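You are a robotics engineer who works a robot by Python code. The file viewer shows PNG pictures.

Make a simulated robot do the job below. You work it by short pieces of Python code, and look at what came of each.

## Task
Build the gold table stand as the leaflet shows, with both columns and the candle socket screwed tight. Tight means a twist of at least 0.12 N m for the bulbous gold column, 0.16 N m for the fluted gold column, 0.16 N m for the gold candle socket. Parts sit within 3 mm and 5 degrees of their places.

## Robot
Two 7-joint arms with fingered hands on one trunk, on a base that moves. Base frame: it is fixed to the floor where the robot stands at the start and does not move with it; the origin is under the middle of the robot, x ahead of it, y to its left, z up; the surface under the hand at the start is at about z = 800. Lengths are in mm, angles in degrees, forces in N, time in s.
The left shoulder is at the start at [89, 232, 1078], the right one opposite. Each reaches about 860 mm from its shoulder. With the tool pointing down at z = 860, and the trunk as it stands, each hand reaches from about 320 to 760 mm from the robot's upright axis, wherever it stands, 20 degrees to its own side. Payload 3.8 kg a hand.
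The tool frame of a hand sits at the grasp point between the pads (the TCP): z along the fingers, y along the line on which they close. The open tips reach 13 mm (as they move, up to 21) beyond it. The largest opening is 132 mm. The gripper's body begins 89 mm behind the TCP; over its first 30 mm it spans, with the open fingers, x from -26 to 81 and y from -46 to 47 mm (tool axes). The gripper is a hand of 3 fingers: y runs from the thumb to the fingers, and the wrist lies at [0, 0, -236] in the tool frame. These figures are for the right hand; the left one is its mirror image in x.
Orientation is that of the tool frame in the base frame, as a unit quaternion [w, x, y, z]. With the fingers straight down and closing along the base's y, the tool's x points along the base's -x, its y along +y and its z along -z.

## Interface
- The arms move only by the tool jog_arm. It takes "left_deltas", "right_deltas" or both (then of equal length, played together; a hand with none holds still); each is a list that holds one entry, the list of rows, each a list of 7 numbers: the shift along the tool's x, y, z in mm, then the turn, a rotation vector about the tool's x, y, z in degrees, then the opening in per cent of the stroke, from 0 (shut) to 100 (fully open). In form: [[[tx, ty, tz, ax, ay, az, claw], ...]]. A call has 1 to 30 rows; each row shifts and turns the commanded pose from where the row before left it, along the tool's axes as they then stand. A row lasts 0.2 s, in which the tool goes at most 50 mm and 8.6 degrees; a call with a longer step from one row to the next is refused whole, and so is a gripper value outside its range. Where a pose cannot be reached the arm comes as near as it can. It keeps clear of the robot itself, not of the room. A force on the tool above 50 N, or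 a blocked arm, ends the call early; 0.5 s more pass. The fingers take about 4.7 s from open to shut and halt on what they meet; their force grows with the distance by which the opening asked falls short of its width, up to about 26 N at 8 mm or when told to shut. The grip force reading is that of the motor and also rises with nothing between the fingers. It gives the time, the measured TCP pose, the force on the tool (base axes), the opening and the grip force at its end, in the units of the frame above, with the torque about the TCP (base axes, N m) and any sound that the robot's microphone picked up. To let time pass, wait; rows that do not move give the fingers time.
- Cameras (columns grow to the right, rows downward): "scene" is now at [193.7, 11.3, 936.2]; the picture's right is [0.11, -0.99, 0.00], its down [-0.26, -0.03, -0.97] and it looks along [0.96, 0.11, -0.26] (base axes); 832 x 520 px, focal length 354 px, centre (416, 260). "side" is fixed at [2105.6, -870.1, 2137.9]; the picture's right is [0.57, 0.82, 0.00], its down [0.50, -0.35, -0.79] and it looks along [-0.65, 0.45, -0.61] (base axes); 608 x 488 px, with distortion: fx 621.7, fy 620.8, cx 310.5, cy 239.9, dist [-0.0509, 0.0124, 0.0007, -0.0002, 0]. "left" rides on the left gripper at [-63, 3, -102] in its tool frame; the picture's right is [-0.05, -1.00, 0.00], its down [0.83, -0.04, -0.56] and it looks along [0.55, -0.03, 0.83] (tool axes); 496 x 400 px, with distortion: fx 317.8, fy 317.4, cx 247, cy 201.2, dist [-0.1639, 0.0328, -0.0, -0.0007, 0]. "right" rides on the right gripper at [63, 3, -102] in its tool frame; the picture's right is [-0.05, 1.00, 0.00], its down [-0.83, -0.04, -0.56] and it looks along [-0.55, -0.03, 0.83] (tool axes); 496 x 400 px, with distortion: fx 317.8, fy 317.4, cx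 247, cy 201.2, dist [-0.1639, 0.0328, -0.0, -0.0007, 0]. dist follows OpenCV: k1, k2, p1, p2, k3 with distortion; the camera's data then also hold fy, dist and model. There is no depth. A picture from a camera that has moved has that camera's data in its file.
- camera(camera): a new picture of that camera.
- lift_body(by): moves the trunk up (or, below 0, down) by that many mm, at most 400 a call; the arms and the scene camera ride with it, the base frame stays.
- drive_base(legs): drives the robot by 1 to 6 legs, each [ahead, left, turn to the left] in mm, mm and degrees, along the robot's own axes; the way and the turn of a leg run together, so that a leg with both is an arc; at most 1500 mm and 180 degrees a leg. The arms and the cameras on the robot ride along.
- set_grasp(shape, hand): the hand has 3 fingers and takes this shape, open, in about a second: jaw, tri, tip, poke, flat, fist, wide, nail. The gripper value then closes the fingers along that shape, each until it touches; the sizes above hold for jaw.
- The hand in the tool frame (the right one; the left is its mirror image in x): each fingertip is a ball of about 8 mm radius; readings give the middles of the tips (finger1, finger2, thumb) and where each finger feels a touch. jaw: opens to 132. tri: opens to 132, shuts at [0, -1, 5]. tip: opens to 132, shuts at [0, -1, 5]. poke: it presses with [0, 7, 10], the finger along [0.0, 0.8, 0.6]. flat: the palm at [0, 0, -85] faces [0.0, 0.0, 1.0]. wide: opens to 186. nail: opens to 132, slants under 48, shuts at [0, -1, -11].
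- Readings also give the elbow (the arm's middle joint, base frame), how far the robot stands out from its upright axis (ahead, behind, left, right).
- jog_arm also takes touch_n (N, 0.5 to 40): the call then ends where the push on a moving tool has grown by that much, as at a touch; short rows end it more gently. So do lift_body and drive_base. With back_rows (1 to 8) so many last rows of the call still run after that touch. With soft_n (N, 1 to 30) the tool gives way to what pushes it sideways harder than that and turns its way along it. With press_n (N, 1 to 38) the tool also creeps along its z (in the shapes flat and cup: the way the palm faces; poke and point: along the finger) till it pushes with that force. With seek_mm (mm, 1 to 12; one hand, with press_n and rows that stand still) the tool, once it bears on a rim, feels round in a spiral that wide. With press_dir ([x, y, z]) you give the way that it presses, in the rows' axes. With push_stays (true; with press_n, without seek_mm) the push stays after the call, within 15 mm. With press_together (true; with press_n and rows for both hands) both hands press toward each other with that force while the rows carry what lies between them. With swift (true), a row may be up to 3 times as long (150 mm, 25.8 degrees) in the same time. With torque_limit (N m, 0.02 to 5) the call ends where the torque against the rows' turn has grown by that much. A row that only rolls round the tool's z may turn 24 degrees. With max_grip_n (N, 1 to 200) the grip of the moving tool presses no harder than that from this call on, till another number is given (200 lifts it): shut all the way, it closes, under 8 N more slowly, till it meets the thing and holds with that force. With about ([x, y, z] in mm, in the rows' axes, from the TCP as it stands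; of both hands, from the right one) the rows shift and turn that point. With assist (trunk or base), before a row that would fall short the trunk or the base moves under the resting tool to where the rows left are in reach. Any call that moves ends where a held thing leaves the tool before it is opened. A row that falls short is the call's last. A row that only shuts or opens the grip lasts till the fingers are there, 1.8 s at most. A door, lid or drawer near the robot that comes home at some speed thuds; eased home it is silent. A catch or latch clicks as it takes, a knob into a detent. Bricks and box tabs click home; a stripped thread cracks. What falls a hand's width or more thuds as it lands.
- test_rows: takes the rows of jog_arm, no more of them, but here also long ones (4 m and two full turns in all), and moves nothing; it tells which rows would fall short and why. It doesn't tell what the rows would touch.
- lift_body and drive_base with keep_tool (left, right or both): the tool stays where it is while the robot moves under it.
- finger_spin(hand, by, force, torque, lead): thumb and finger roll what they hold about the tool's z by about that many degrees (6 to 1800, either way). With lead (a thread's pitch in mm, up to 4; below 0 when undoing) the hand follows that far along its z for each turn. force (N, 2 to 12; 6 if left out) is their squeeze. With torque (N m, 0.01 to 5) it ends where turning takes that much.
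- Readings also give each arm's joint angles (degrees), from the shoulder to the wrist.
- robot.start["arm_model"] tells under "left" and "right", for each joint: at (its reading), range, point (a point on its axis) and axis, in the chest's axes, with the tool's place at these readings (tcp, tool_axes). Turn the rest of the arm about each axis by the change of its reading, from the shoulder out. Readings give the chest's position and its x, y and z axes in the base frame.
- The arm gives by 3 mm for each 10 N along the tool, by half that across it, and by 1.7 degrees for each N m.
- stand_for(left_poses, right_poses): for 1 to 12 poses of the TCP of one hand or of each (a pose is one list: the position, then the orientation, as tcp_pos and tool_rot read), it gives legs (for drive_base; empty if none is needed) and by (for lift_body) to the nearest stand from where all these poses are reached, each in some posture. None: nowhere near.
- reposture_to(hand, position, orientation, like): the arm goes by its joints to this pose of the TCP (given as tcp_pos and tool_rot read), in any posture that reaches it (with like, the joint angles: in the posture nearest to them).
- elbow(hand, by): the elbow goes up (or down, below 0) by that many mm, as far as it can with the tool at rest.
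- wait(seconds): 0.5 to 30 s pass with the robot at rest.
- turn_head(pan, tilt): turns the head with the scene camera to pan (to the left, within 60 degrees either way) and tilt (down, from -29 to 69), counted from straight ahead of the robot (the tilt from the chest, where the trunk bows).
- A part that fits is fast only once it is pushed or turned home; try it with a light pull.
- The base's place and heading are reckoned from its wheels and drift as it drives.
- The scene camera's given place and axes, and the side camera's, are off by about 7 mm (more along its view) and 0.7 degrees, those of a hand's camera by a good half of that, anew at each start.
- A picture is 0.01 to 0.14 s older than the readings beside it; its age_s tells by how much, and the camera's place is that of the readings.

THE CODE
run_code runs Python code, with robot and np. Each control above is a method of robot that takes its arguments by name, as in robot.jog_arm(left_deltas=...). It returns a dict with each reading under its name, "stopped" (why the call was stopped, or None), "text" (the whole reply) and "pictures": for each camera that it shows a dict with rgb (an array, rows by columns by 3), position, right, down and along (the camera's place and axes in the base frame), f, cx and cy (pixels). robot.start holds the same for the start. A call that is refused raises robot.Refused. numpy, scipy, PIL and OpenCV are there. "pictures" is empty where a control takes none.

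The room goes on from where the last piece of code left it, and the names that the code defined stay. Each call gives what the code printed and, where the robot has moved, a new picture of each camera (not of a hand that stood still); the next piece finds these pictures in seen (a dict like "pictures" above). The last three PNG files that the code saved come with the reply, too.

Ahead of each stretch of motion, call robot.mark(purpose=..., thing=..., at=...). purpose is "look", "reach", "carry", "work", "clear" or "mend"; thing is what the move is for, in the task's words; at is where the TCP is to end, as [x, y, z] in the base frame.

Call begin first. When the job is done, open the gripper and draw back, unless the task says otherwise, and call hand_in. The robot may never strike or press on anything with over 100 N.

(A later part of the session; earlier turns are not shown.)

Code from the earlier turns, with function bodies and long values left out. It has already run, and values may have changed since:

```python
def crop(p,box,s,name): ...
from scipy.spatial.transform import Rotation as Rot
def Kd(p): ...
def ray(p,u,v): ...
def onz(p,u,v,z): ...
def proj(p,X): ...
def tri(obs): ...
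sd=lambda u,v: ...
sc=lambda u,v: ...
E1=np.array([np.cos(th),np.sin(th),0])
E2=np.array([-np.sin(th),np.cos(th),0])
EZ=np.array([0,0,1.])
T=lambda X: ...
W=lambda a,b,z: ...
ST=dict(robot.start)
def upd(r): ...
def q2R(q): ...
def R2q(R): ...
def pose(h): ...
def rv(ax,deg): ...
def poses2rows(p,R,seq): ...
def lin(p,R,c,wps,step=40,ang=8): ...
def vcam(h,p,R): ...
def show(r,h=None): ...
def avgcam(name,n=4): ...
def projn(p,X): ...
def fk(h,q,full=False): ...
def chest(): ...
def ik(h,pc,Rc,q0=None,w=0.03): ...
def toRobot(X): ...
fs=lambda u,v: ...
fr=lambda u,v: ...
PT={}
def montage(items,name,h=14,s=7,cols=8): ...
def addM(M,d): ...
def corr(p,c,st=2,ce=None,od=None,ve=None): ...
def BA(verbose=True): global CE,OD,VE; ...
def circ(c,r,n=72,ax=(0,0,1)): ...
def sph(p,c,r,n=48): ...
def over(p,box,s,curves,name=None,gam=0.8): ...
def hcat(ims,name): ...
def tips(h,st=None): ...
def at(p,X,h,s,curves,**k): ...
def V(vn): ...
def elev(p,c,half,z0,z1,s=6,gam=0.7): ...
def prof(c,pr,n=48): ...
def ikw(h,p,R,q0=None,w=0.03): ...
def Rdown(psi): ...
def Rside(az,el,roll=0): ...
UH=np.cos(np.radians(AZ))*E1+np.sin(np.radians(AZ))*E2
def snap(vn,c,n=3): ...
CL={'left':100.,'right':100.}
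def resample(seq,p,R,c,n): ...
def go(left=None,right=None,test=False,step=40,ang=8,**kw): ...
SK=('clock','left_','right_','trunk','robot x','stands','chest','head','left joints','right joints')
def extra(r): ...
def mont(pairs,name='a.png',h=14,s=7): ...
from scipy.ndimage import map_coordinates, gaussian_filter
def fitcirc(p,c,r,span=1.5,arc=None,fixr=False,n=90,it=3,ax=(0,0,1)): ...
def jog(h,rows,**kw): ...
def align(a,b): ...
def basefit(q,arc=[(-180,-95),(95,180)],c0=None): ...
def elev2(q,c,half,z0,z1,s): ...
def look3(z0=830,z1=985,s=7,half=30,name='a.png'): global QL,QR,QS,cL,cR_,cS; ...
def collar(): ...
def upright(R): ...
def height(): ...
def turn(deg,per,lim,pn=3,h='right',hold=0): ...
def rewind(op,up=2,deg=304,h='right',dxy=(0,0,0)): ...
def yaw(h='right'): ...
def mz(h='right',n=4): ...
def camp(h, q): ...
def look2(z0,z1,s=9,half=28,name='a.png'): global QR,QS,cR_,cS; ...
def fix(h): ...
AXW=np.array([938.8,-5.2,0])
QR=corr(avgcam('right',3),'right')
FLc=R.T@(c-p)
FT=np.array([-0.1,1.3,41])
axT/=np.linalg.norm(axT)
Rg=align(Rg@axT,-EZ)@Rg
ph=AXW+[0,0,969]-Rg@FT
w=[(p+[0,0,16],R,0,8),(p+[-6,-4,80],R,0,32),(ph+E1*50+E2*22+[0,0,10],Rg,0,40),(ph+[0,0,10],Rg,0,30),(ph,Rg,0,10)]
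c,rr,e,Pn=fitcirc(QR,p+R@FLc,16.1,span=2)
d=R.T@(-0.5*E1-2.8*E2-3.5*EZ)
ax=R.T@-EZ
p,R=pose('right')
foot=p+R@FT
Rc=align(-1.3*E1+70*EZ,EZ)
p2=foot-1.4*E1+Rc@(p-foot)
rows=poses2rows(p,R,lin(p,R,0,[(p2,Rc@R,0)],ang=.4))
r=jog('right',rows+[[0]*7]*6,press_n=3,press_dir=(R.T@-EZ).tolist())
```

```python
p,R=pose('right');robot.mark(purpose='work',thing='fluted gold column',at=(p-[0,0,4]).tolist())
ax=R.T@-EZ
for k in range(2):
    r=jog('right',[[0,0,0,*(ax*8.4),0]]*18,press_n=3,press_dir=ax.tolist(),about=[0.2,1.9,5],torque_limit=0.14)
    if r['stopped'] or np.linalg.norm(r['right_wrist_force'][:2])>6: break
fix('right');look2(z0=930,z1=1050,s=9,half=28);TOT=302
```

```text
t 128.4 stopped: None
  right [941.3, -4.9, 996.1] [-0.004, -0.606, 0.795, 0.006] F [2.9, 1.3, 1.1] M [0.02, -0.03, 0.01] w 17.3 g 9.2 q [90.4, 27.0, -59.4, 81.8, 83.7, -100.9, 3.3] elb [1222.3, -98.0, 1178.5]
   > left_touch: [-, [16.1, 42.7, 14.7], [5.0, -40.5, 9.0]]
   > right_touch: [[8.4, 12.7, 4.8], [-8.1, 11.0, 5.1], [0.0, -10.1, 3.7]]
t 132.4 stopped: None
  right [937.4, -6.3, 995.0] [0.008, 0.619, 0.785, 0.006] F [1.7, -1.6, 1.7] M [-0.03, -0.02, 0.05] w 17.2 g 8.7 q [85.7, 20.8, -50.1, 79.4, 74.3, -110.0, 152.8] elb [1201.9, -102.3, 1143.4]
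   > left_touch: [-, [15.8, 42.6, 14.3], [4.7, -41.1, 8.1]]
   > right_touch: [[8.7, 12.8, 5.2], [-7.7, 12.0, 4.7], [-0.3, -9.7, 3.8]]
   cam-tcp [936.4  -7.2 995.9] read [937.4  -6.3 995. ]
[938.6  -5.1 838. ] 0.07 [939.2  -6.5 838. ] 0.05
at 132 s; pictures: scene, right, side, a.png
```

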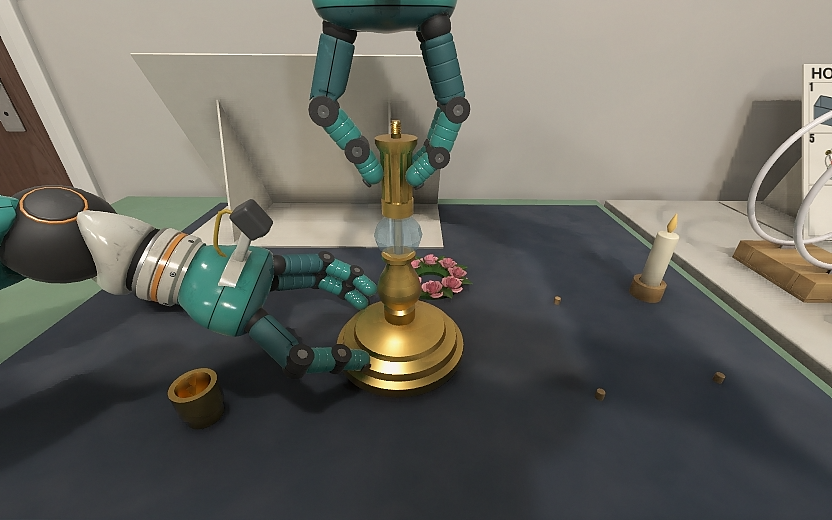

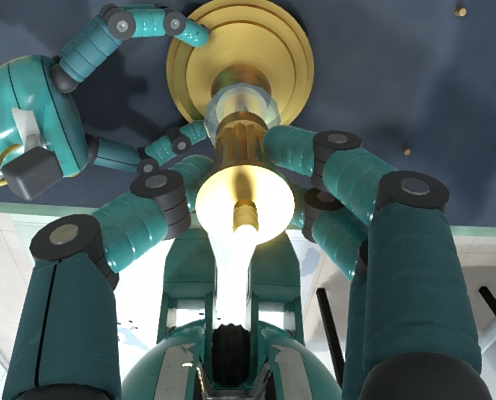

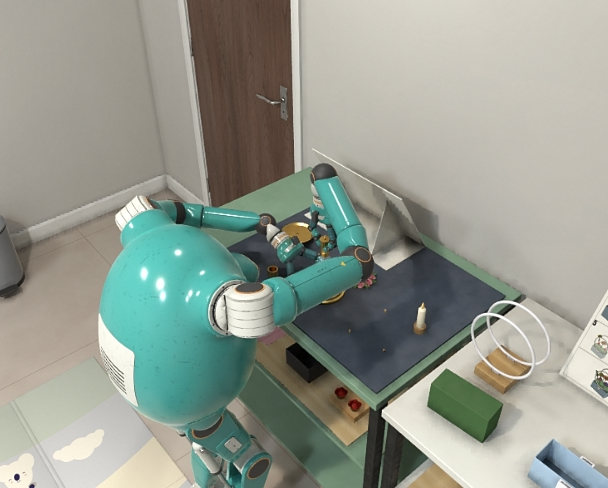

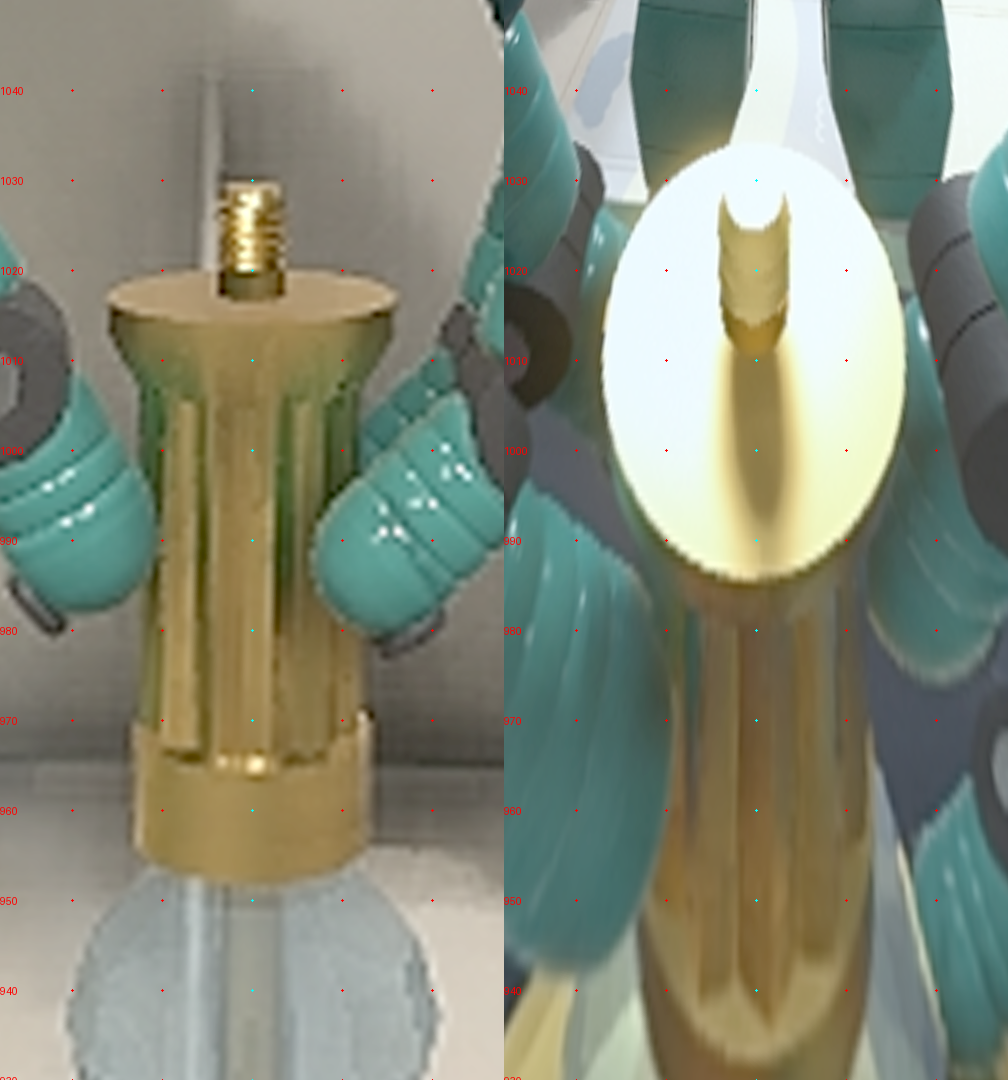

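```python
AXW=np.array([938.5,-5.9,0])
def topz(z0,half=2.0,span=5):
    q=corr(avgcam('scene',3),'scene');c,e=basefit(q)
    zz=np.linspace(z0-span,z0+span,101);X=np.r_[c[:2],0]+zz[:,None,None]*EZ+np.linspace(-half,half,5)[None,:,None]*E1;uv=projn(q,X)-.5
    im=q['rgb'].astype(float);I=map_coordinates(im[...,0]-im[...,2],[uv[...,1],uv[...,0]],order=3).mean(1)
    return round(zz[np.argmin(np.gradient(I))],2)
print('stud top',topz(1029))
def rewind2(op,z,deg=304,h='right'):
    p,R=pose(h);R2=upright(R)@rv(EZ,-8);n=int(np.ceil((deg-8)/23.9))
    return jog(h,[[0,0,0,0,0,0,op]]+poses2rows(p,R,[(AXW+[0,0,z],R2,op)])+[[0,0,0,0,0,-(deg-8)/n,op]]*n)
r=rewind2(26,997.5);fix('right')
r=jog('right',[[0]*7],max_grip_n=9);print(r['right_fingertips'])
r=turn(304,19,0.1);print('stud top',topz(1028))
if not r['stopped']:
    r=rewind(26,up=2);r=jog('right',[[0]*7]);print(r['right_fingertips'])
    r=turn(304,16,0.1);print('stud top',topz(1027))
```

```text
stud top 1029.4
t 136.8 stopped: None
  right [937.6, -6.3, 998.9] [0.0, 0.914, 0.405, 0.001] F [-0.2, 0.2, 0.0] M [0.01, -0.01, 0.0] w 33.9 g 0.1 q [93.9, 27.6, -64.3, 80.8, 87.6, -98.0, -149.5] elb [1221.6, -95.2, 1195.3]
   > left_touch: [-, [16.7, 42.3, 13.9], [5.0, -41.4, 9.0]]
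   cam-tcp [939.2  -6.4 997. ] read [937.6  -6.3 998.9]
t 138.1 stopped: None
  right [936.9, -5.7, 997.6] [0.0, 0.914, 0.405, 0.001] F [-1.8, 1.0, 0.1] M [0.03, 0.01, -0.02] w 18.5 g 6.4 q [94.0, 27.6, -64.3, 80.6, 87.5, -97.9, -149.7] elb [1221.6, -95.2, 1195.3]
   > left_mean force: [-0.55, -0.32, 11.87]
   > left_touch: [-, [16.1, 42.2, 14.7], [5.0, -41.3, 8.7]]
   > right_mean force: [-0.13, 0.22, -0.12]
   > right_touch: [[8.4, 11.6, 5.3], [-7.7, 11.3, 4.7], [-0.2, -11.4, 4.5]]
[[12.2, 17.8, 5.0], [-11.7, 15.5, 5.1], [0.4, -18.1, 3.8]]
t 141.8 stopped: None
  right [937.5, -4.8, 996.3] [-0.002, 0.618, 0.786, 0.0] F [0.2, -0.9, 2.6] M [-0.02, -0.03, 0.02] w 17.0 g 8.8 q [83.6, 20.5, -47.0, 80.8, 71.8, -111.2, 152.0] elb [1203.7, -102.8, 1132.0]
   > left_touch: [-, [15.3, 42.0, 14.3], [5.3, -41.4, 8.8]]
   > right_touch: [[8.6, 12.1, 4.6], [-7.8, 11.1, 5.0], [-0.3, -11.2, 3.4]]
stud top 1023.0
t 146.1 stopped: None
  right [938.1, -4.1, 998.0] [-0.001, 0.915, 0.404, 0.0] F [0.0, -0.2, -0.3] M [-0.01, 0.0, 0.02] w 33.5 g 0.0 q [94.1, 27.8, -64.7, 80.7, 87.9, -97.5, -149.6] elb [1219.3, -91.7, 1196.9]
   > left_touch: [-, [15.1, 42.0, 12.1], [4.5, -40.7, 9.2]]
t 147.6 stopped: None
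  right [938.6, -5.1, 997.5] [-0.001, 0.915, 0.404, 0.0] F [-0.7, 1.1, -0.4] M [-0.02, 0.0, 0.0] w 15.7 g 9.1 q [94.0, 27.8, -64.7, 80.9, 87.8, -97.4, -149.5] elb [1220.8, -92.8, 1194.3]
   > left_mean force: [-1.62, -0.01, 12.31]
   > left_touch: [-, [15.3, 41.3, 14.1], [5.0, -41.2, 7.7]]
   > right_mean force: [-0.45, 0.26, 0.06]
   > right_touch: [[8.5, 11.4, 3.8], [-8.2, 10.8, 6.6], [0.3, -11.1, 5.0]]
[[12.0, 17.0, 4.6], [-12.1, 15.7, 5.3], [-1.0, -18.1, 4.4]]
t 151.9 stopped: None
  right [936.5, -6.1, 996.0] [0.002, 0.618, 0.786, 0.0] F [-0.1, -1.5, 1.8] M [0.01, -0.03, 0.06] w 15.6 g 8.9 q [84.2, 20.7, -48.1, 80.2, 73.0, -110.7, 152.1] elb [1202.4, -101.8, 1132.6]
   > left_touch: [-, [15.0, 42.0, 12.3], [5.3, -40.4, 7.6]]
   > right_touch: [[7.6, 11.5, 5.4], [-7.7, 10.4, 4.8], [0.9, -10.0, 4.7]]
stud top 1027.4
at 152 s; pictures: scene, side
```

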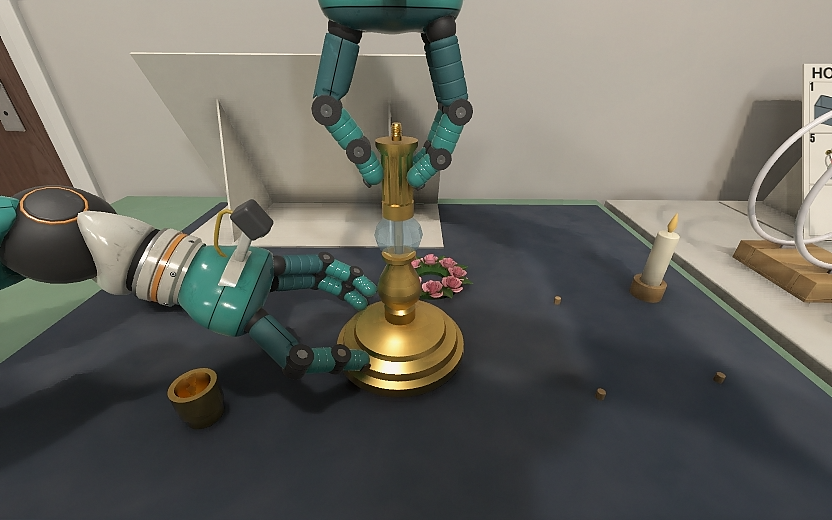

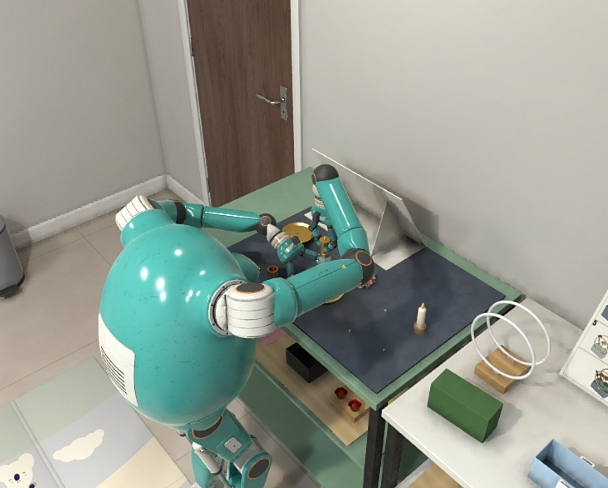

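```python
for k in range(2):
    r=rewind(26,up=1.5,deg=304 if k==0 else 300);r=jog('right',[[0]*7],max_grip_n=10)
    r=turn(300,10,0.1);print('stud top',topz(1026.5,span=2.5),yaw())
    if r['stopped']: break
look2(z0=930,z1=1050,s=9,half=28)
```

```text
t 156.2 stopped: None
  right [937.1, -4.4, 996.2] [-0.002, 0.915, 0.404, -0.001] F [0.7, -0.1, -0.1] M [-0.01, -0.01, 0.01] w 32.7 g 0.2 q [93.5, 27.5, -64.0, 80.7, 87.1, -97.9, -149.7] elb [1220.8, -95.9, 1191.8]
   > left_touch: [-, [15.4, 42.1, 13.9], [4.8, -41.3, 8.1]]
t 157.6 stopped: None
  right [936.7, -4.6, 996.4] [-0.002, 0.915, 0.404, 0.0] F [-0.8, 0.4, -0.2] M [0.01, 0.01, 0.0] w 15.2 g 7.1 q [93.5, 27.5, -64.0, 80.8, 87.1, -97.9, -149.7] elb [1219.7, -95.1, 1192.2]
   > left_mean force: [-1.54, 0.81, 12.53]
   > left_touch: [-, [14.7, 41.3, 13.4], [5.0, -39.8, 9.4]]
   > right_mean force: [-0.07, 0.2, 0.28]
   > right_touch: [[7.8, 11.5, 6.4], [-7.5, 11.9, 4.6], [1.6, -10.7, 4.9]]
t 164.1 stopped: None
  right [937.9, -7.1, 995.4] [0.001, 0.592, 0.806, -0.002] F [0.7, -3.6, 1.8] M [-0.02, 0.03, -0.01] w 15.1 g 10.0 q [82.9, 19.6, -45.9, 80.2, 70.8, -112.2, 147.6] elb [1201.3, -103.7, 1130.2]
   > left_touch: [-, [15.7, 41.8, 13.5], [5.3, -40.6, 9.1]]
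   > right_touch: [[7.8, 11.5, 6.2], [-6.6, 11.8, 4.8], [0.9, -11.3, 5.1]]
stud top 1026.35 168.79368534420834
t 168.6 stopped: None
  right [937.9, -5.1, 995.3] [0.0, 0.914, 0.406, 0.0] F [0.5, 0.1, 0.2] M [0.01, 0.03, 0.02] w 32.2 g 0.0 q [93.9, 27.6, -65.0, 80.5, 87.7, -97.3, -149.9] elb [1219.0, -95.0, 1195.8]
   > left_touch: [-, [14.5, 40.7, 13.4], [5.2, -41.5, 8.6]]
t 170.0 stopped: None
  right [937.6, -4.9, 995.4] [0.0, 0.915, 0.404, 0.001] F [-0.4, 0.6, 1.0] M [-0.02, -0.03, 0.01] w 15.6 g 6.6 q [93.9, 27.5, -65.0, 80.5, 87.7, -97.3, -149.7] elb [1219.0, -95.0, 1195.8]
   > left_mean force: [-1.81, 0.15, 12.67]
   > left_touch: [-, [15.5, 41.0, 12.7], [5.2, -41.3, 8.5]]
   > right_mean force: [-0.29, 0.17, 0.48]
   > right_touch: [[8.4, 12.4, 6.2], [-7.3, 11.0, 4.3], [0.3, -11.7, 4.7]]
t 176.3 stopped: stopped in row 29 (right hand): the torque grew by the amount asked; the commanded pose is now the measured one
  right [936.7, -6.1, 994.4] [0.001, 0.418, 0.908, 0.002] F [-0.9, 1.0, -0.3] M [0.03, -0.01, -0.06] w 16.5 g 10.4 q [85.0, 21.7, -50.2, 80.5, 74.5, -108.9, 125.7] elb [1207.3, -98.5, 1140.6]
   > left_touch: [-, [14.5, 41.2, 12.2], [4.8, -41.9, 8.7]]
   > right_touch: [[7.7, 11.4, 5.6], [-8.6, 11.0, 4.9], [0.3, -10.4, 3.6]]
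   > stopped in row 29 (right hand): the torque grew by the amount asked; the commanded pose is now the measured one
stud top 1025.35 145.63820615926758
[939.   -5.1 838. ] 0.09 [941.2  -7.5 838. ] 0.04
at 176 s; pictures: scene, right, side, a.png
```

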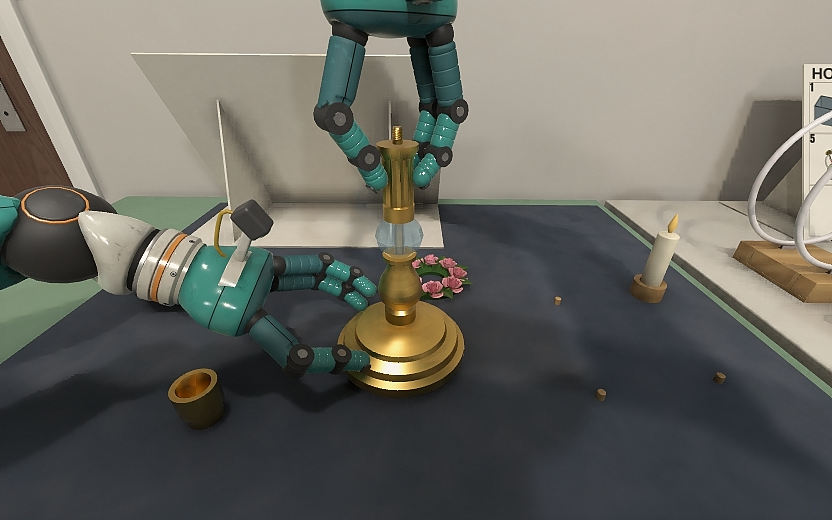

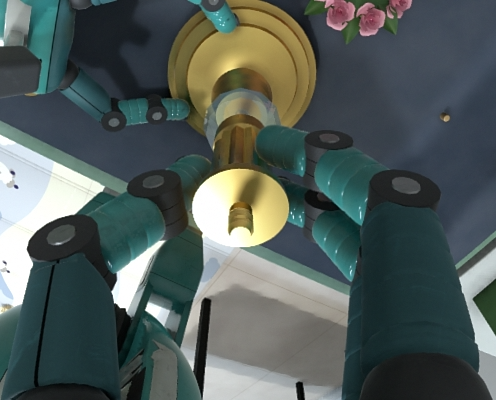

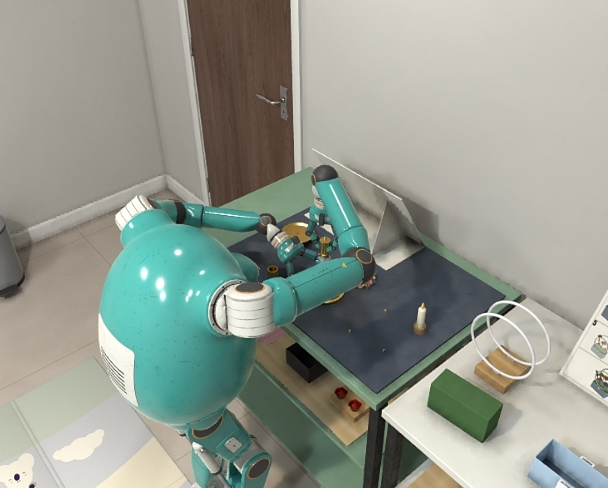

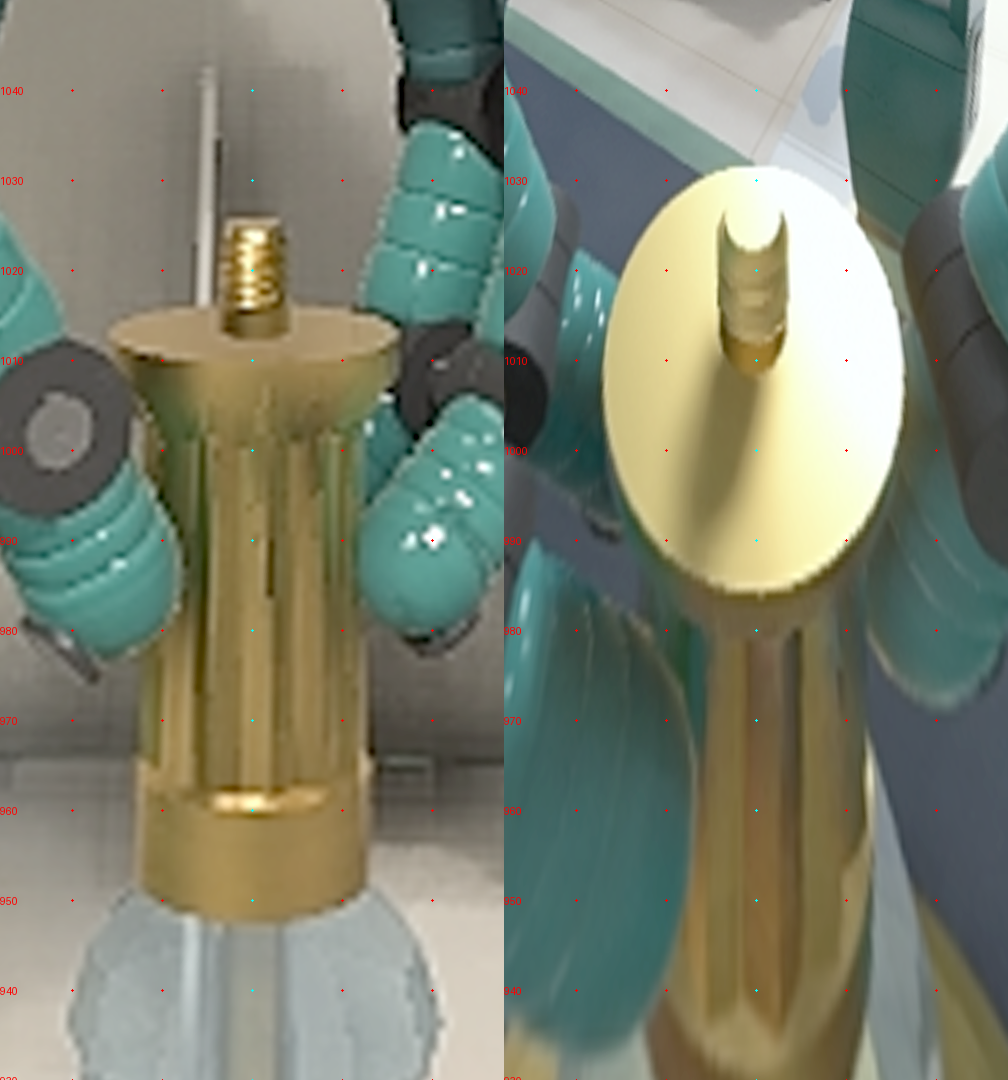

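```python
def tighten(target=0.22,step=2.0,maxdeg=24,first=4,h='right'):
    tot=0;s=first
    while tot<maxdeg:
        n=int(np.ceil(s/1.4));r=robot.jog_arm(**{h+'_deltas':[[[0,0,0,0,0,s/n,0]]*n]});upd(r);tot+=s
        print(tot,round(yaw(h),1),'M',r[h+'_moment'],'F',r[h+'_wrist_force'],'g',r[h+'_grip_force'],'ML',r['left_moment'],r['stopped'],[l for l in r['text'].split('\n') if not l.startswith(SK)])
        if r[h+'_moment'][2]>=target or r['stopped']: break
        s=step
    return r
r=jog('right',[[0]*7],max_grip_n=18)
r=tighten()
```

```text
t 177.0 stopped: None
  right [936.8, -6.2, 994.3] [0.001, 0.418, 0.908, 0.002] F [-2.6, 0.6, 1.0] M [0.0, 0.01, -0.05] w 16.4 g 18.1 q [84.9, 21.7, -50.2, 80.5, 74.5, -108.9, 125.7] elb [1207.3, -98.5, 1140.6]
   > left_mean force: [-1.0, -0.13, 11.9]
   > left_touch: [-, [14.9, 41.0, 12.8], [5.0, -40.6, 9.4]]
   > right_mean force: [-2.55, -0.09, -0.12]
   > right_touch: [[7.8, 10.7, 5.0], [-8.4, 11.4, 4.5], [-0.6, -11.5, 4.1]]
4 149.2 M [0.02, -0.02, 0.08] F [-2.7, 1.4, -0.5] g 18.1 ML [-0.18, -0.04, 0.01] None []
6.0 151.1 M [0.05, -0.01, 0.14] F [-2.6, 1.9, 0.3] g 18.3 ML [-0.26, -0.08, -0.03] None []
8.0 153.3 M [0.02, 0.02, 0.22] F [-3.0, 1.3, 0.6] g 17.7 ML [-0.29, -0.1, -0.03] None []
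at 180 s; pictures: scene, right, side
```

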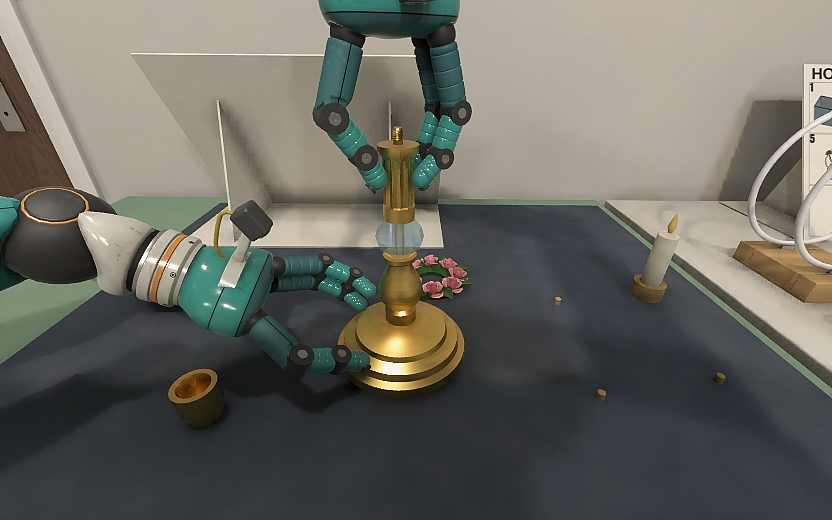

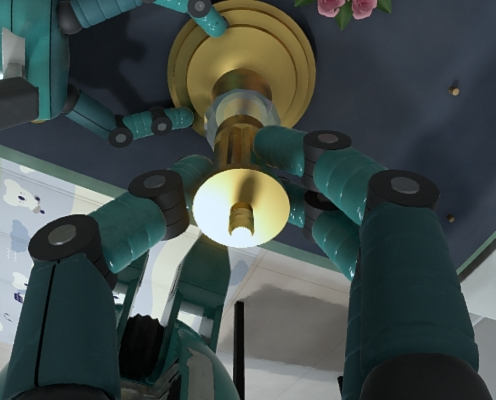

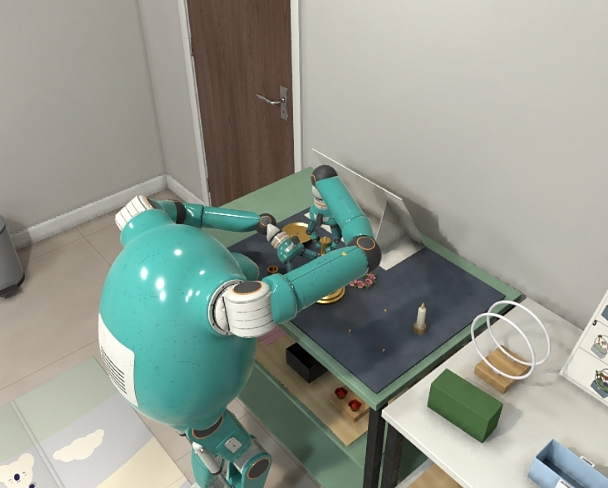

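```python
r=tighten(first=1,maxdeg=1)
r=robot.wait(seconds=0.5);upd(r);print(r['right_moment']);extra(r)
```

```text
1 154.1 M [0.02, -0.01, 0.17] F [-2.7, 1.3, -0.2] g 17.6 ML [-0.27, -0.13, -0.03] None []
[-0.01, -0.01, 0.17]
   > left_mean force: [-1.56, -0.28, 12.05]
   > left_touch: [-, [14.5, 41.0, 11.8], [5.0, -41.3, 8.6]]
   > right_mean force: [-2.75, 1.1, -0.26]
   > right_touch: [[8.1, 11.6, 5.1], [-7.9, 11.8, 4.5], [-1.0, -11.1, 4.0]]
at 181 s; pictures: scene, side
```

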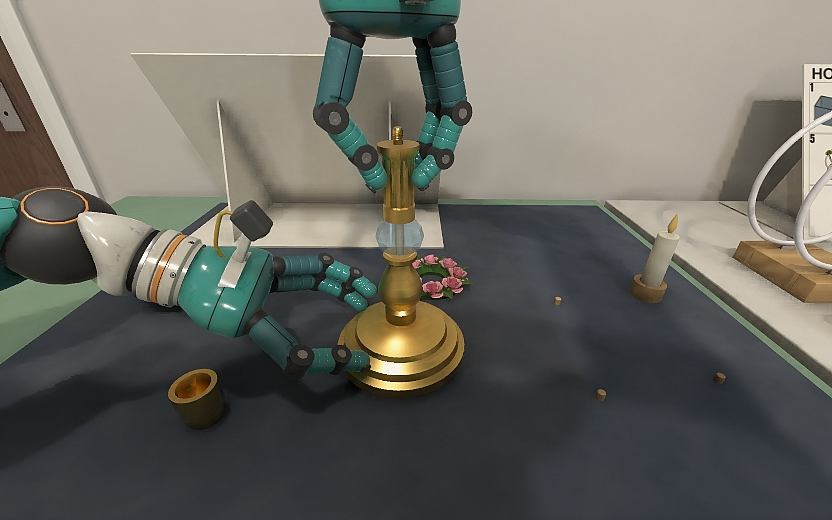

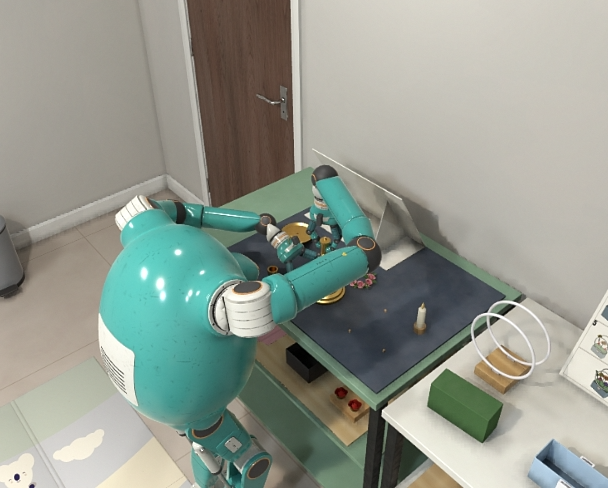

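```python
r=tighten(target=0.24,first=3,step=3,maxdeg=15)
```

```text
3 157.1 M [0.02, 0.0, 0.18] F [-2.9, 2.0, -0.1] g 18.6 ML [-0.17, -0.09, 0.17] None []
6 160.2 M [0.07, -0.01, 0.23] F [-1.6, 2.4, 1.7] g 17.7 ML [-0.3, -0.07, -0.05] None []
9 162.8 M [0.01, -0.02, 0.22] F [-1.4, 1.6, -0.4] g 17.8 ML [-0.29, -0.1, -0.04] None []
12 166.1 M [0.05, -0.04, 0.23] F [-0.7, 3.7, 1.3] g 18.0 ML [-0.35, -0.06, -0.1] None []
15 169.1 M [0.06, -0.02, 0.27] F [-1.3, 5.4, -0.6] g 18.0 ML [-0.33, -0.11, 0.01] None []
at 185 s; pictures: scene, right, side
```

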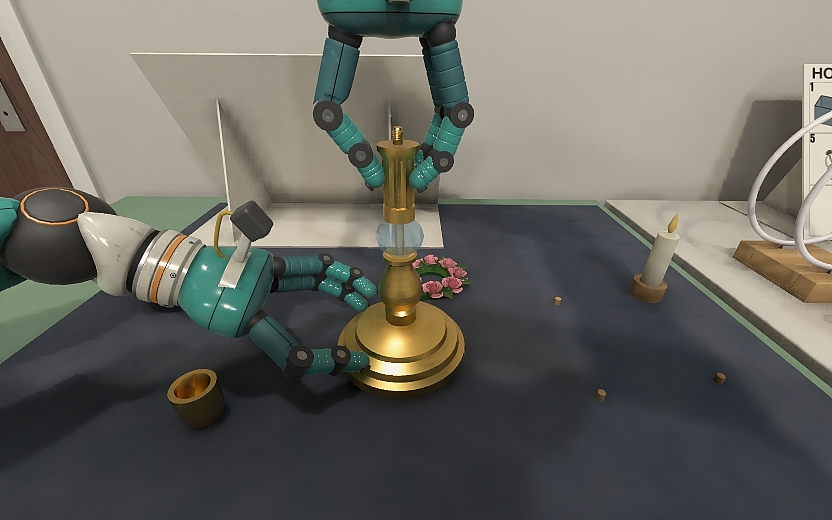

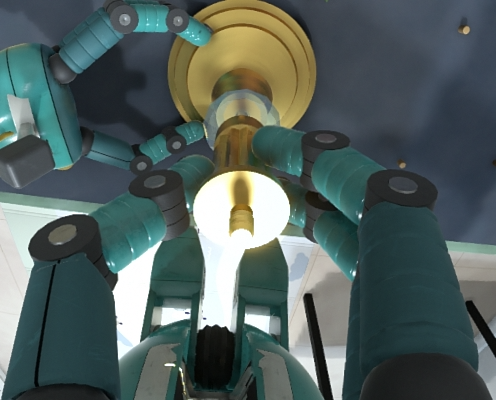

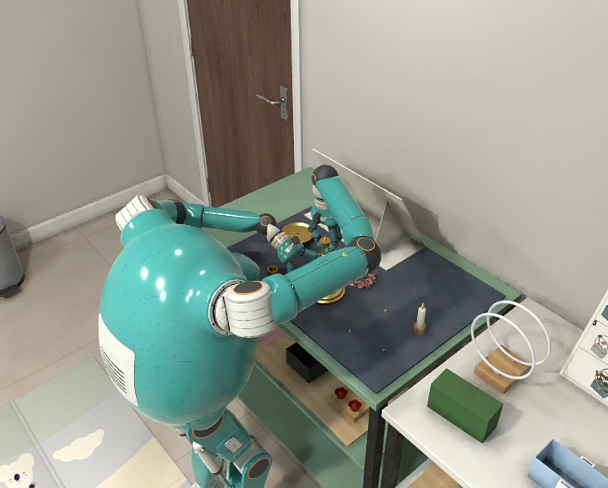

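```python
print(ST['right_joint angles'],ST['left_joint angles'],yaw())
for az in(180,165,150):
  for roll in(0,180):
    R=Rside(az,0,roll)
    for q0 in([50,50,-50,90,110,-40,15],[50,50,-50,90,110,-40,160],[50,50,-50,90,110,-40,-160],[50,50,-50,90,-60,40,15],[50,50,-50,90,30,-30,-60]):
        q,e,elb=ikw('right',AXW+[0,0,976],R,q0);print(az,roll,q,round(e,1),T(elb))
for psi in(180,-90,90,0):
    print(psi,*[ikw('left',X,Rdown(psi),[75,35,-55,70,75,-90,((-30-(psi-180)+180)%360)-180])[:2] for X in (np.r_[PT['dish'][:2],830],AXW+[0,0,1040],np.r_[PT['sock'][:2],835])])
```

```text
[91.2, 26.1, -60.9, 80.5, 84.1, -100.6, 150.7] [42.3, 48.2, -48.8, 90.8, 114.7, -42.1, 12.2] 169.11455495231542
180 0 [ 63.1  50.  -73.8  86.1   4.3  42.9 -28.4] 0.0 [1366.5 -305.7 1080.8]
180 0 [ 50.2  43.9 -52.   85.6 155.7 -45.5 172. ] 0.0 [1358.1 -334.4 1020.3]
180 0 [  40.6   33.1  -31.7   85.1  130.   -54.9 -172. ] 0.0 [1324.4 -362.3  963.2]
180 0 [ 47.4  41.5 -46.6  85.5 -31.3  47.3  -3.3] 0.0 [1352.  -341.9 1004.9]
180 0 [ 56.3  47.6 -62.7  85.9 -10.   43.3 -18. ] 0.0 [1365.3 -320.  1050.6]
180 180 [ 46.6  40.8 -45.   85.5 146.7 -47.9  -2. ] 0.0 [1349.9 -344.  1000.5]
180 180 [ 46.3  40.5 -44.5  85.5 146.  -48.1  -1.5] 0.0 [1349.1 -344.8  998.9]
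180 180 [  40.6   33.2  -31.8   85.2  -49.9   54.9 -172. ] 0.1 [1324.5 -362.3  963.3]
180 180 [  69.1   51.1  -83.4   86.2 -164.   -44.   -36.8] 0.0 [1363.2 -294.  1105.6]
180 180 [ 41.9  35.1 -34.8  85.2 133.7 -53.    6. ] 0.0 [1331.4 -358.2  971.5]
165 0 [ 59.2  54.8 -74.3 101.1  29.1  22.6 -53.8] 0.0 [1392.2 -327.1 1079.3]
165 0 [ 43.3  47.4 -50.8 100.6 154.2 -22.2 172. ] 0.0 [1382.7 -366.3 1007.9]
165 0 [  37.5   42.   -41.1  100.3  133.6  -27.1 -172. ] 0.0 [1367.6 -384.3  976. ]
165 0 [ 39.9  44.5 -45.3 100.4 -38.1  24.6   1.8] 0.0 [1375.1 -376.5  989.8]
165 0 [ 51.5  52.2 -63.3 100.9   5.   20.4 -33.7] 0.0 [1391.6 -344.8 1046.8]
165 180 [ 39.   43.6 -43.6 100.4 138.5 -25.5   4.4] 0.0 [1372.3 -379.6  984.3]
165 180 [ 38.6  43.2 -43.  100.4 137.1 -25.9   5.4] 0.0 [1371.1 -380.9  982. ]
165 180 [  37.5   42.1  -41.2  100.3  -46.4   27.  -172. ] 0.0 [1367.7 -384.3  976.1]
165 180 [  60.1   55.   -75.5  101.1 -148.7  -23.   -55.6] 0.0 [1391.9 -325.3 1082.8]
165 180 [ 33.7  37.1 -34.  100.1 121.6 -32.3  16.2] 0.0 [1351.  -398.   952.5]
150 0 [  33.5   43.1  -44.5  111.9   74.9   -6.2 -116.3] 0.0 [1375.9 -405.2  966.8]
150 0 [ 38.6  47.4 -51.8 112.1 150.6   1.7 172. ] 0.0 [1388.  -387.3  992.8]
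150 0 [  33.1   42.7  -44.   111.9   75.8   -6.7 -117.5] 0.0 [1374.8 -406.6  964.9]
150 0 [ 39.8  48.3 -53.6 112.1 -58.1  -2.8  21.6] 0.0 [1390.2 -383.1  999. ]
150 0 [ 37.3  46.4 -50.  112.1  28.6  -1.7 -67. ] 0.0 [1385.5 -391.7  986.4]
150 180 [ 33.1  42.7 -43.9 111.9  75.7  -6.7  62.5] 0.0 [1374.8 -406.7  964.8]
150 180 [ 33.4  43.  -44.4 111.9  75.   -6.3  63.5] 0.0 [1375.7 -405.6  966.3]
150 180 [  39.1   47.8  -52.6  112.1  -45.    -2.1 -172. ] 0.0 [1389.  -385.5  995.5]
150 180 [  33.1   42.7  -43.9  111.8 -104.2    6.7 -117.6] 0.0 [1374.8 -406.6  964.9]
150 180 [  39.1   47.8  -52.6  112.1  -45.1   -2.1 -172. ] 0.0 [1389.  -385.5  995.5]
180 (array([ 69.8,  42.1, -55.2,  54.2,  72.8, -85.3, -67.5]), np.float64(0.0015043935480588402)) (array([  90. ,   28.4,  -51.7,   83.1,   83. , -109.2,  -19.8]), np.float64(0.003583353483549912)) (array([ 59.3,  53.5, -59.8, 113. ,  70.3, -89.7, -22.2]), np.float64(0.009535072713399033))
-90 (array([  69.8,   42.1,  -55.2,   54.2,   72.8,  -85.3, -157.5]), np.float64(0.001502220760974033)) (array([  90. ,   28.3,  -51.7,   83. ,   83. , -109.2, -109.8]), np.float64(0.0035877330998009974)) (array([  59.3,   53.5,  -59.9,  113. ,   70.3,  -89.7, -112.2]), np.float64(0.009529215195433347))
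90 (array([ 69.8,  42.2, -55.2,  54.2,  72.8, -85.3,  22.6]), np.float64(0.0015144704590939727)) (array([  90. ,   28.4,  -51.7,   83.1,   83. , -109.2,   70.2]), np.float64(0.0035796007620542657)) (array([ 59.3,  53.5, -59.9, 113. ,  70.3, -89.7,  67.8]), np.float64(0.009539315124914393))
0 (array([ 69.8,  42.2, -55.2,  54.2,  72.8, -85.3, 112.6]), np.float64(0.0015122762824883165)) (array([  90. ,   28.4,  -51.7,   83.1,   83. , -109.2,  160.2]), np.float64(0.0035839724219906485)) (array([ 59.3,  53.5, -59.9, 113. ,  70.3, -89.7, 157.8]), np.float64(0.009533555909443154))
at 185 s; pictures: none, as the robot has not moved
```

```python
from scipy.interpolate import PchipInterpolator
def jpath(h,qa,qb,R0,R1,ts,Ps,cs,n,tr=(0,1)):
    cp,cR=chest();f=PchipInterpolator(ts,np.array(Ps));fc=PchipInterpolator(ts,cs)
    Ra=cR@fk(h,qa)[1];Rb=cR@fk(h,qb)[1];ea=Rot.from_matrix(Ra.T@R0).as_rotvec();eb=Rot.from_matrix(Rb.T@R1).as_rotvec();seq=[]
    for t in np.linspace(0,1,n+1)[1:]:
        s=np.clip((t-tr[0])/(tr[1]-tr[0]),0,1);R=cR@fk(h,qa+(qb-qa)*s)[1]@Rot.from_rotvec(ea*(1-s)+eb*s).as_matrix()
        seq.append((f(t),Rot.from_matrix(R).as_matrix(),float(fc(t))))
    return seq
AXW=np.array([938.8,-5.8,0])
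pr0,Rr0=pose('right');pl0,Rl0=pose('left')
RS=Rside(176,0,180);prs=AXW+[0,0,977]-RS[:,2]*42
qb,e,_=ikw('right',prs,RS,[52,46,-55,92,148,-40,-2]);print(qb,e)
N=29
sr=jpath('right',np.array(ST['right_joint angles']),qb,Rr0,RS,[0,.1,.3,.7,1],[pr0,np.r_[pr0[:2],1048],AXW+[0,0,1056]+42*E1,prs+[0,0,28]+16*E1,prs],[30,32,36,40,40],N,tr=(0.04,1))
PD=np.r_[PT['dish'][:2],880];RDsh=Rdown(170)
qd,e,_=ikw('left',PD,RDsh,[70,42,-55,58,75,-88,-57]);print(qd,e)
sl=jpath('left',np.array(ST['left_joint angles']),qd,Rl0,RDsh,[0,.12,.35,.75,1],[pl0,pl0+[0,0,25]-8*UH,pl0+[0,0,65]-70*UH+15*E2,PD+[0,0,30]+45*E1-30*E2,PD],[50,50,70,100,100],N,tr=(0.1,1))
rowsR=poses2rows(pr0,Rr0,sr);rowsL=poses2rows(pl0,Rl0,sl)
print(np.linalg.norm(np.array(rowsR)[:,3:6],axis=1).max(),np.linalg.norm(np.array(rowsL)[:,3:6],axis=1).max())
def handpts(h,w):
    s=1 if h=='right' else -1;y=w*.66+8
    a=[(x,y,5) for x in(-12,12)]+[(0,-y,5)]+[(x,y+14,-16) for x in(-12,12)]+[(0,-y-14,-16)]+[(x,max(y+8,48),-42) for x in(-12,12)]+[(0,-max(y+8,48),-42)]+[(0,0,-92),(s*72,0,-105),(-s*45,0,-115)]
    return np.array(a,float)
for nm,h,sq in(('R','right',sr),('L','left',sl)):
    o=[]
    for p,R,c in sq:
        H=p+handpts(h,c)@R.T;rr=np.linalg.norm(H[:,:2]-AXW[:2],axis=1)
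        d=np.minimum(np.hypot(np.maximum(rr-16,0),np.maximum(H[:,2]-1013,0)),np.hypot(np.maximum(rr-4,0),np.maximum(H[:,2]-1026,0)));o.append(round(d.min()-9))
    print(nm,o)
print(robot.test_rows(left_deltas=[rowsL],right_deltas=[rowsR])['text'])
```

```text
[ 46.9  50.9 -51.7  90.8 161.  -43.1 -11.6] 0.002189497818615144
[ 72.6  45.1 -53.6  58.4  74.3 -90.5 -55.6] 0.000568129059890665
6.703873754775962 4.557957943644775
R [3, 15, 21, 22, 25, 28, 32, 37, 37, 36, 34, 32, 30, 28, 27, 27, 27, 26, 27, 27, 27, 27, 28, 28, 28, 27, 27, 26, 26]
L [23, 25, 27, 27, 31, 36, 43, 51, 58, 65, 72, 79, 88, 97, 106, 116, 126, 136, 145, 154, 161, 166, 171, 175, 180, 184, 188, 191, 195]
every row is in reach
left fingertips at the last pose, as now bent (base frame): [[698.0, 80.0, 869.0], [691.0, 103.0, 869.0], [615.0, 68.0, 871.0]]
right fingertips at the last pose, as now bent (base frame): [[975.0, 8.0, 989.0], [975.0, 10.0, 965.0], [977.0, -23.0, 977.0]]
at 185 s; pictures: scene, side
```

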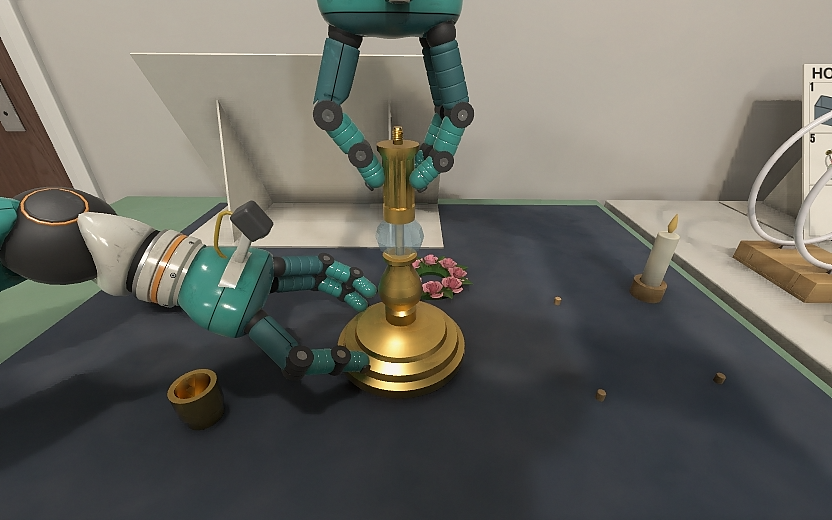

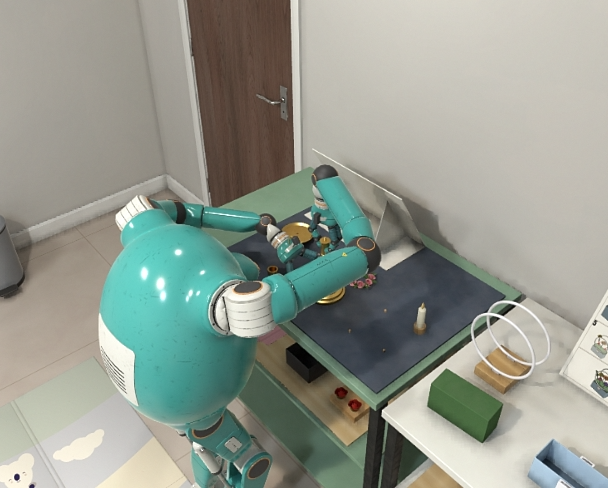

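```python
robot.mark(purpose='clear',thing='fluted gold column',at=(AXW+[0,0,1048]).tolist())
r=jog('right',[[0,0,0,0,0,0,35]]);fix('right');fix('left')
pr0,Rr0=pose('right');pl0,Rl0=pose('left')
RS=Rside(170,0,180);prs=AXW+[0,0,977]-RS[:,2]*42
qb,e,_=ikw('right',prs,RS,[45,46,-48,95,145,-35,-2]);print(qb,e)
N=25
sr=jpath('right',np.array(ST['right_joint angles']),qb,Rr0,RS,[0,.12,.32,.7,1],[pr0,np.r_[pr0[:2],1048],AXW+[0,0,1056]+42*E1,prs+[0,0,28]+16*E1,prs],[35,35,35,34,32],N,tr=(0.04,1))
sl=jpath('left',np.array(ST['left_joint angles']),qd,Rl0,RDsh,[0,.12,.35,.75,1],[pl0,pl0+[0,0,25]-8*UH,pl0+[0,0,65]-70*UH+15*E2,PD+[0,0,30]+45*E1-30*E2,PD],[50,50,70,100,100],N,tr=(0.1,1))
rowsR=poses2rows(pr0,Rr0,sr);rowsL=poses2rows(pl0,Rl0,sl)
t=robot.test_rows(left_deltas=[rowsL],right_deltas=[rowsR])['text'];print(t)
if t.startswith('every'):
    robot.mark(purpose='reach',thing='gold dish',at=PD.tolist())
    r=robot.jog_arm(left_deltas=[rowsL],right_deltas=[rowsR]);show(r);extra(r);CL.update(left=100,right=32);fix('right');fix('left')
    QL=corr(avgcam('left',3),'left');QS=corr(avgcam('scene',3),'scene');QR=corr(avgcam('right',3),'right')
    print(basefit(QS))
    c,rr,e,Pn=fitcirc(QL,np.r_[PT['dish'][:2],829.5],61,span=4,arc=[(-60,60),(120,180),(-180,-120)]);c2,rr2,e2,Pn2=fitcirc(QL,np.r_[c[:2],824],4.4,span=2);print(c,rr,e,c2,rr2,e2)
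    over(QL,(0,0,496,300),3,[Pn,Pn2],'a.png');elev(QR,AXW,30,900,1040,7).save('b.png')
```

```text
t 187.1 stopped: None
  right [937.3, -7.0, 994.0] [0.002, 0.595, 0.804, 0.003] F [0.5, 0.0, -0.2] M [0.0, 0.0, 0.04] w 47.7 g 0.1 q [91.2, 26.1, -60.9, 80.5, 84.1, -100.6, 150.8] elb [1217.4, -94.4, 1180.6]
   > left_mean force: [-1.5, -0.31, 12.04]
   > left_touch: [-, [14.9, 38.8, 11.4], [4.8, -41.1, 8.3]]
   > right_mean force: [-0.2, 1.46, 0.29]
   cam-tcp [938.9  -6.8 994. ] read [937.3  -7.  994. ]
   cam-tcp [898.2 -14.8 843. ] read [899.1 -15.9 844. ]
[ 40.2  50.4 -45.3  97.8 152.9 -34.9  -6.1] 0.0020205454190141835
every row is in reach
left fingertips at the last pose, as now bent (base frame): [[699.0, 78.0, 870.0], [692.0, 102.0, 870.0], [616.0, 67.0, 872.0]]
right fingertips at the last pose, as now bent (base frame): [[978.0, 23.0, 988.0], [977.0, 23.0, 964.0], [974.0, -40.0, 976.0]]
t 193.2 stopped: None
  left [656.4, 78.0, 876.2] [-0.003, 0.6, 0.8, -0.002] F [-0.1, -0.6, 0.0] M [-0.02, 0.02, -0.03] w 131.9 g 0.0 q [77.0, 48.0, -65.9, 59.7, 83.2, -84.6, -53.6] elb [580.0, -210.5, 1143.5]
  right [980.5, -9.0, 976.8] [0.708, -0.027, -0.706, -0.025] F [-0.7, 1.2, 0.1] M [-0.01, 0.01, -0.04] w 41.8 g 0.0 q [26.6, 26.4, -13.7, 97.2, 109.7, -56.9, 20.7] elb [1352.6, -282.3, 911.8]
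   cam-tcp [980.3  -8.9 976.2] read [980.5  -9.  976.8]
   cam-tcp [654.1  78.3 875.2] read [656.4  78.  876.2]
(array([939.7,  -5. , 838. ]), np.float64(0.05018586146503168))
[654.2  81.  829.5] 59.79486758549836 0.08422049727202818 [654.2  81.  824. ] 4.495397222392918 0.039339341466798405
at 193 s; pictures: scene, right, left, side, a.png, b.png
```

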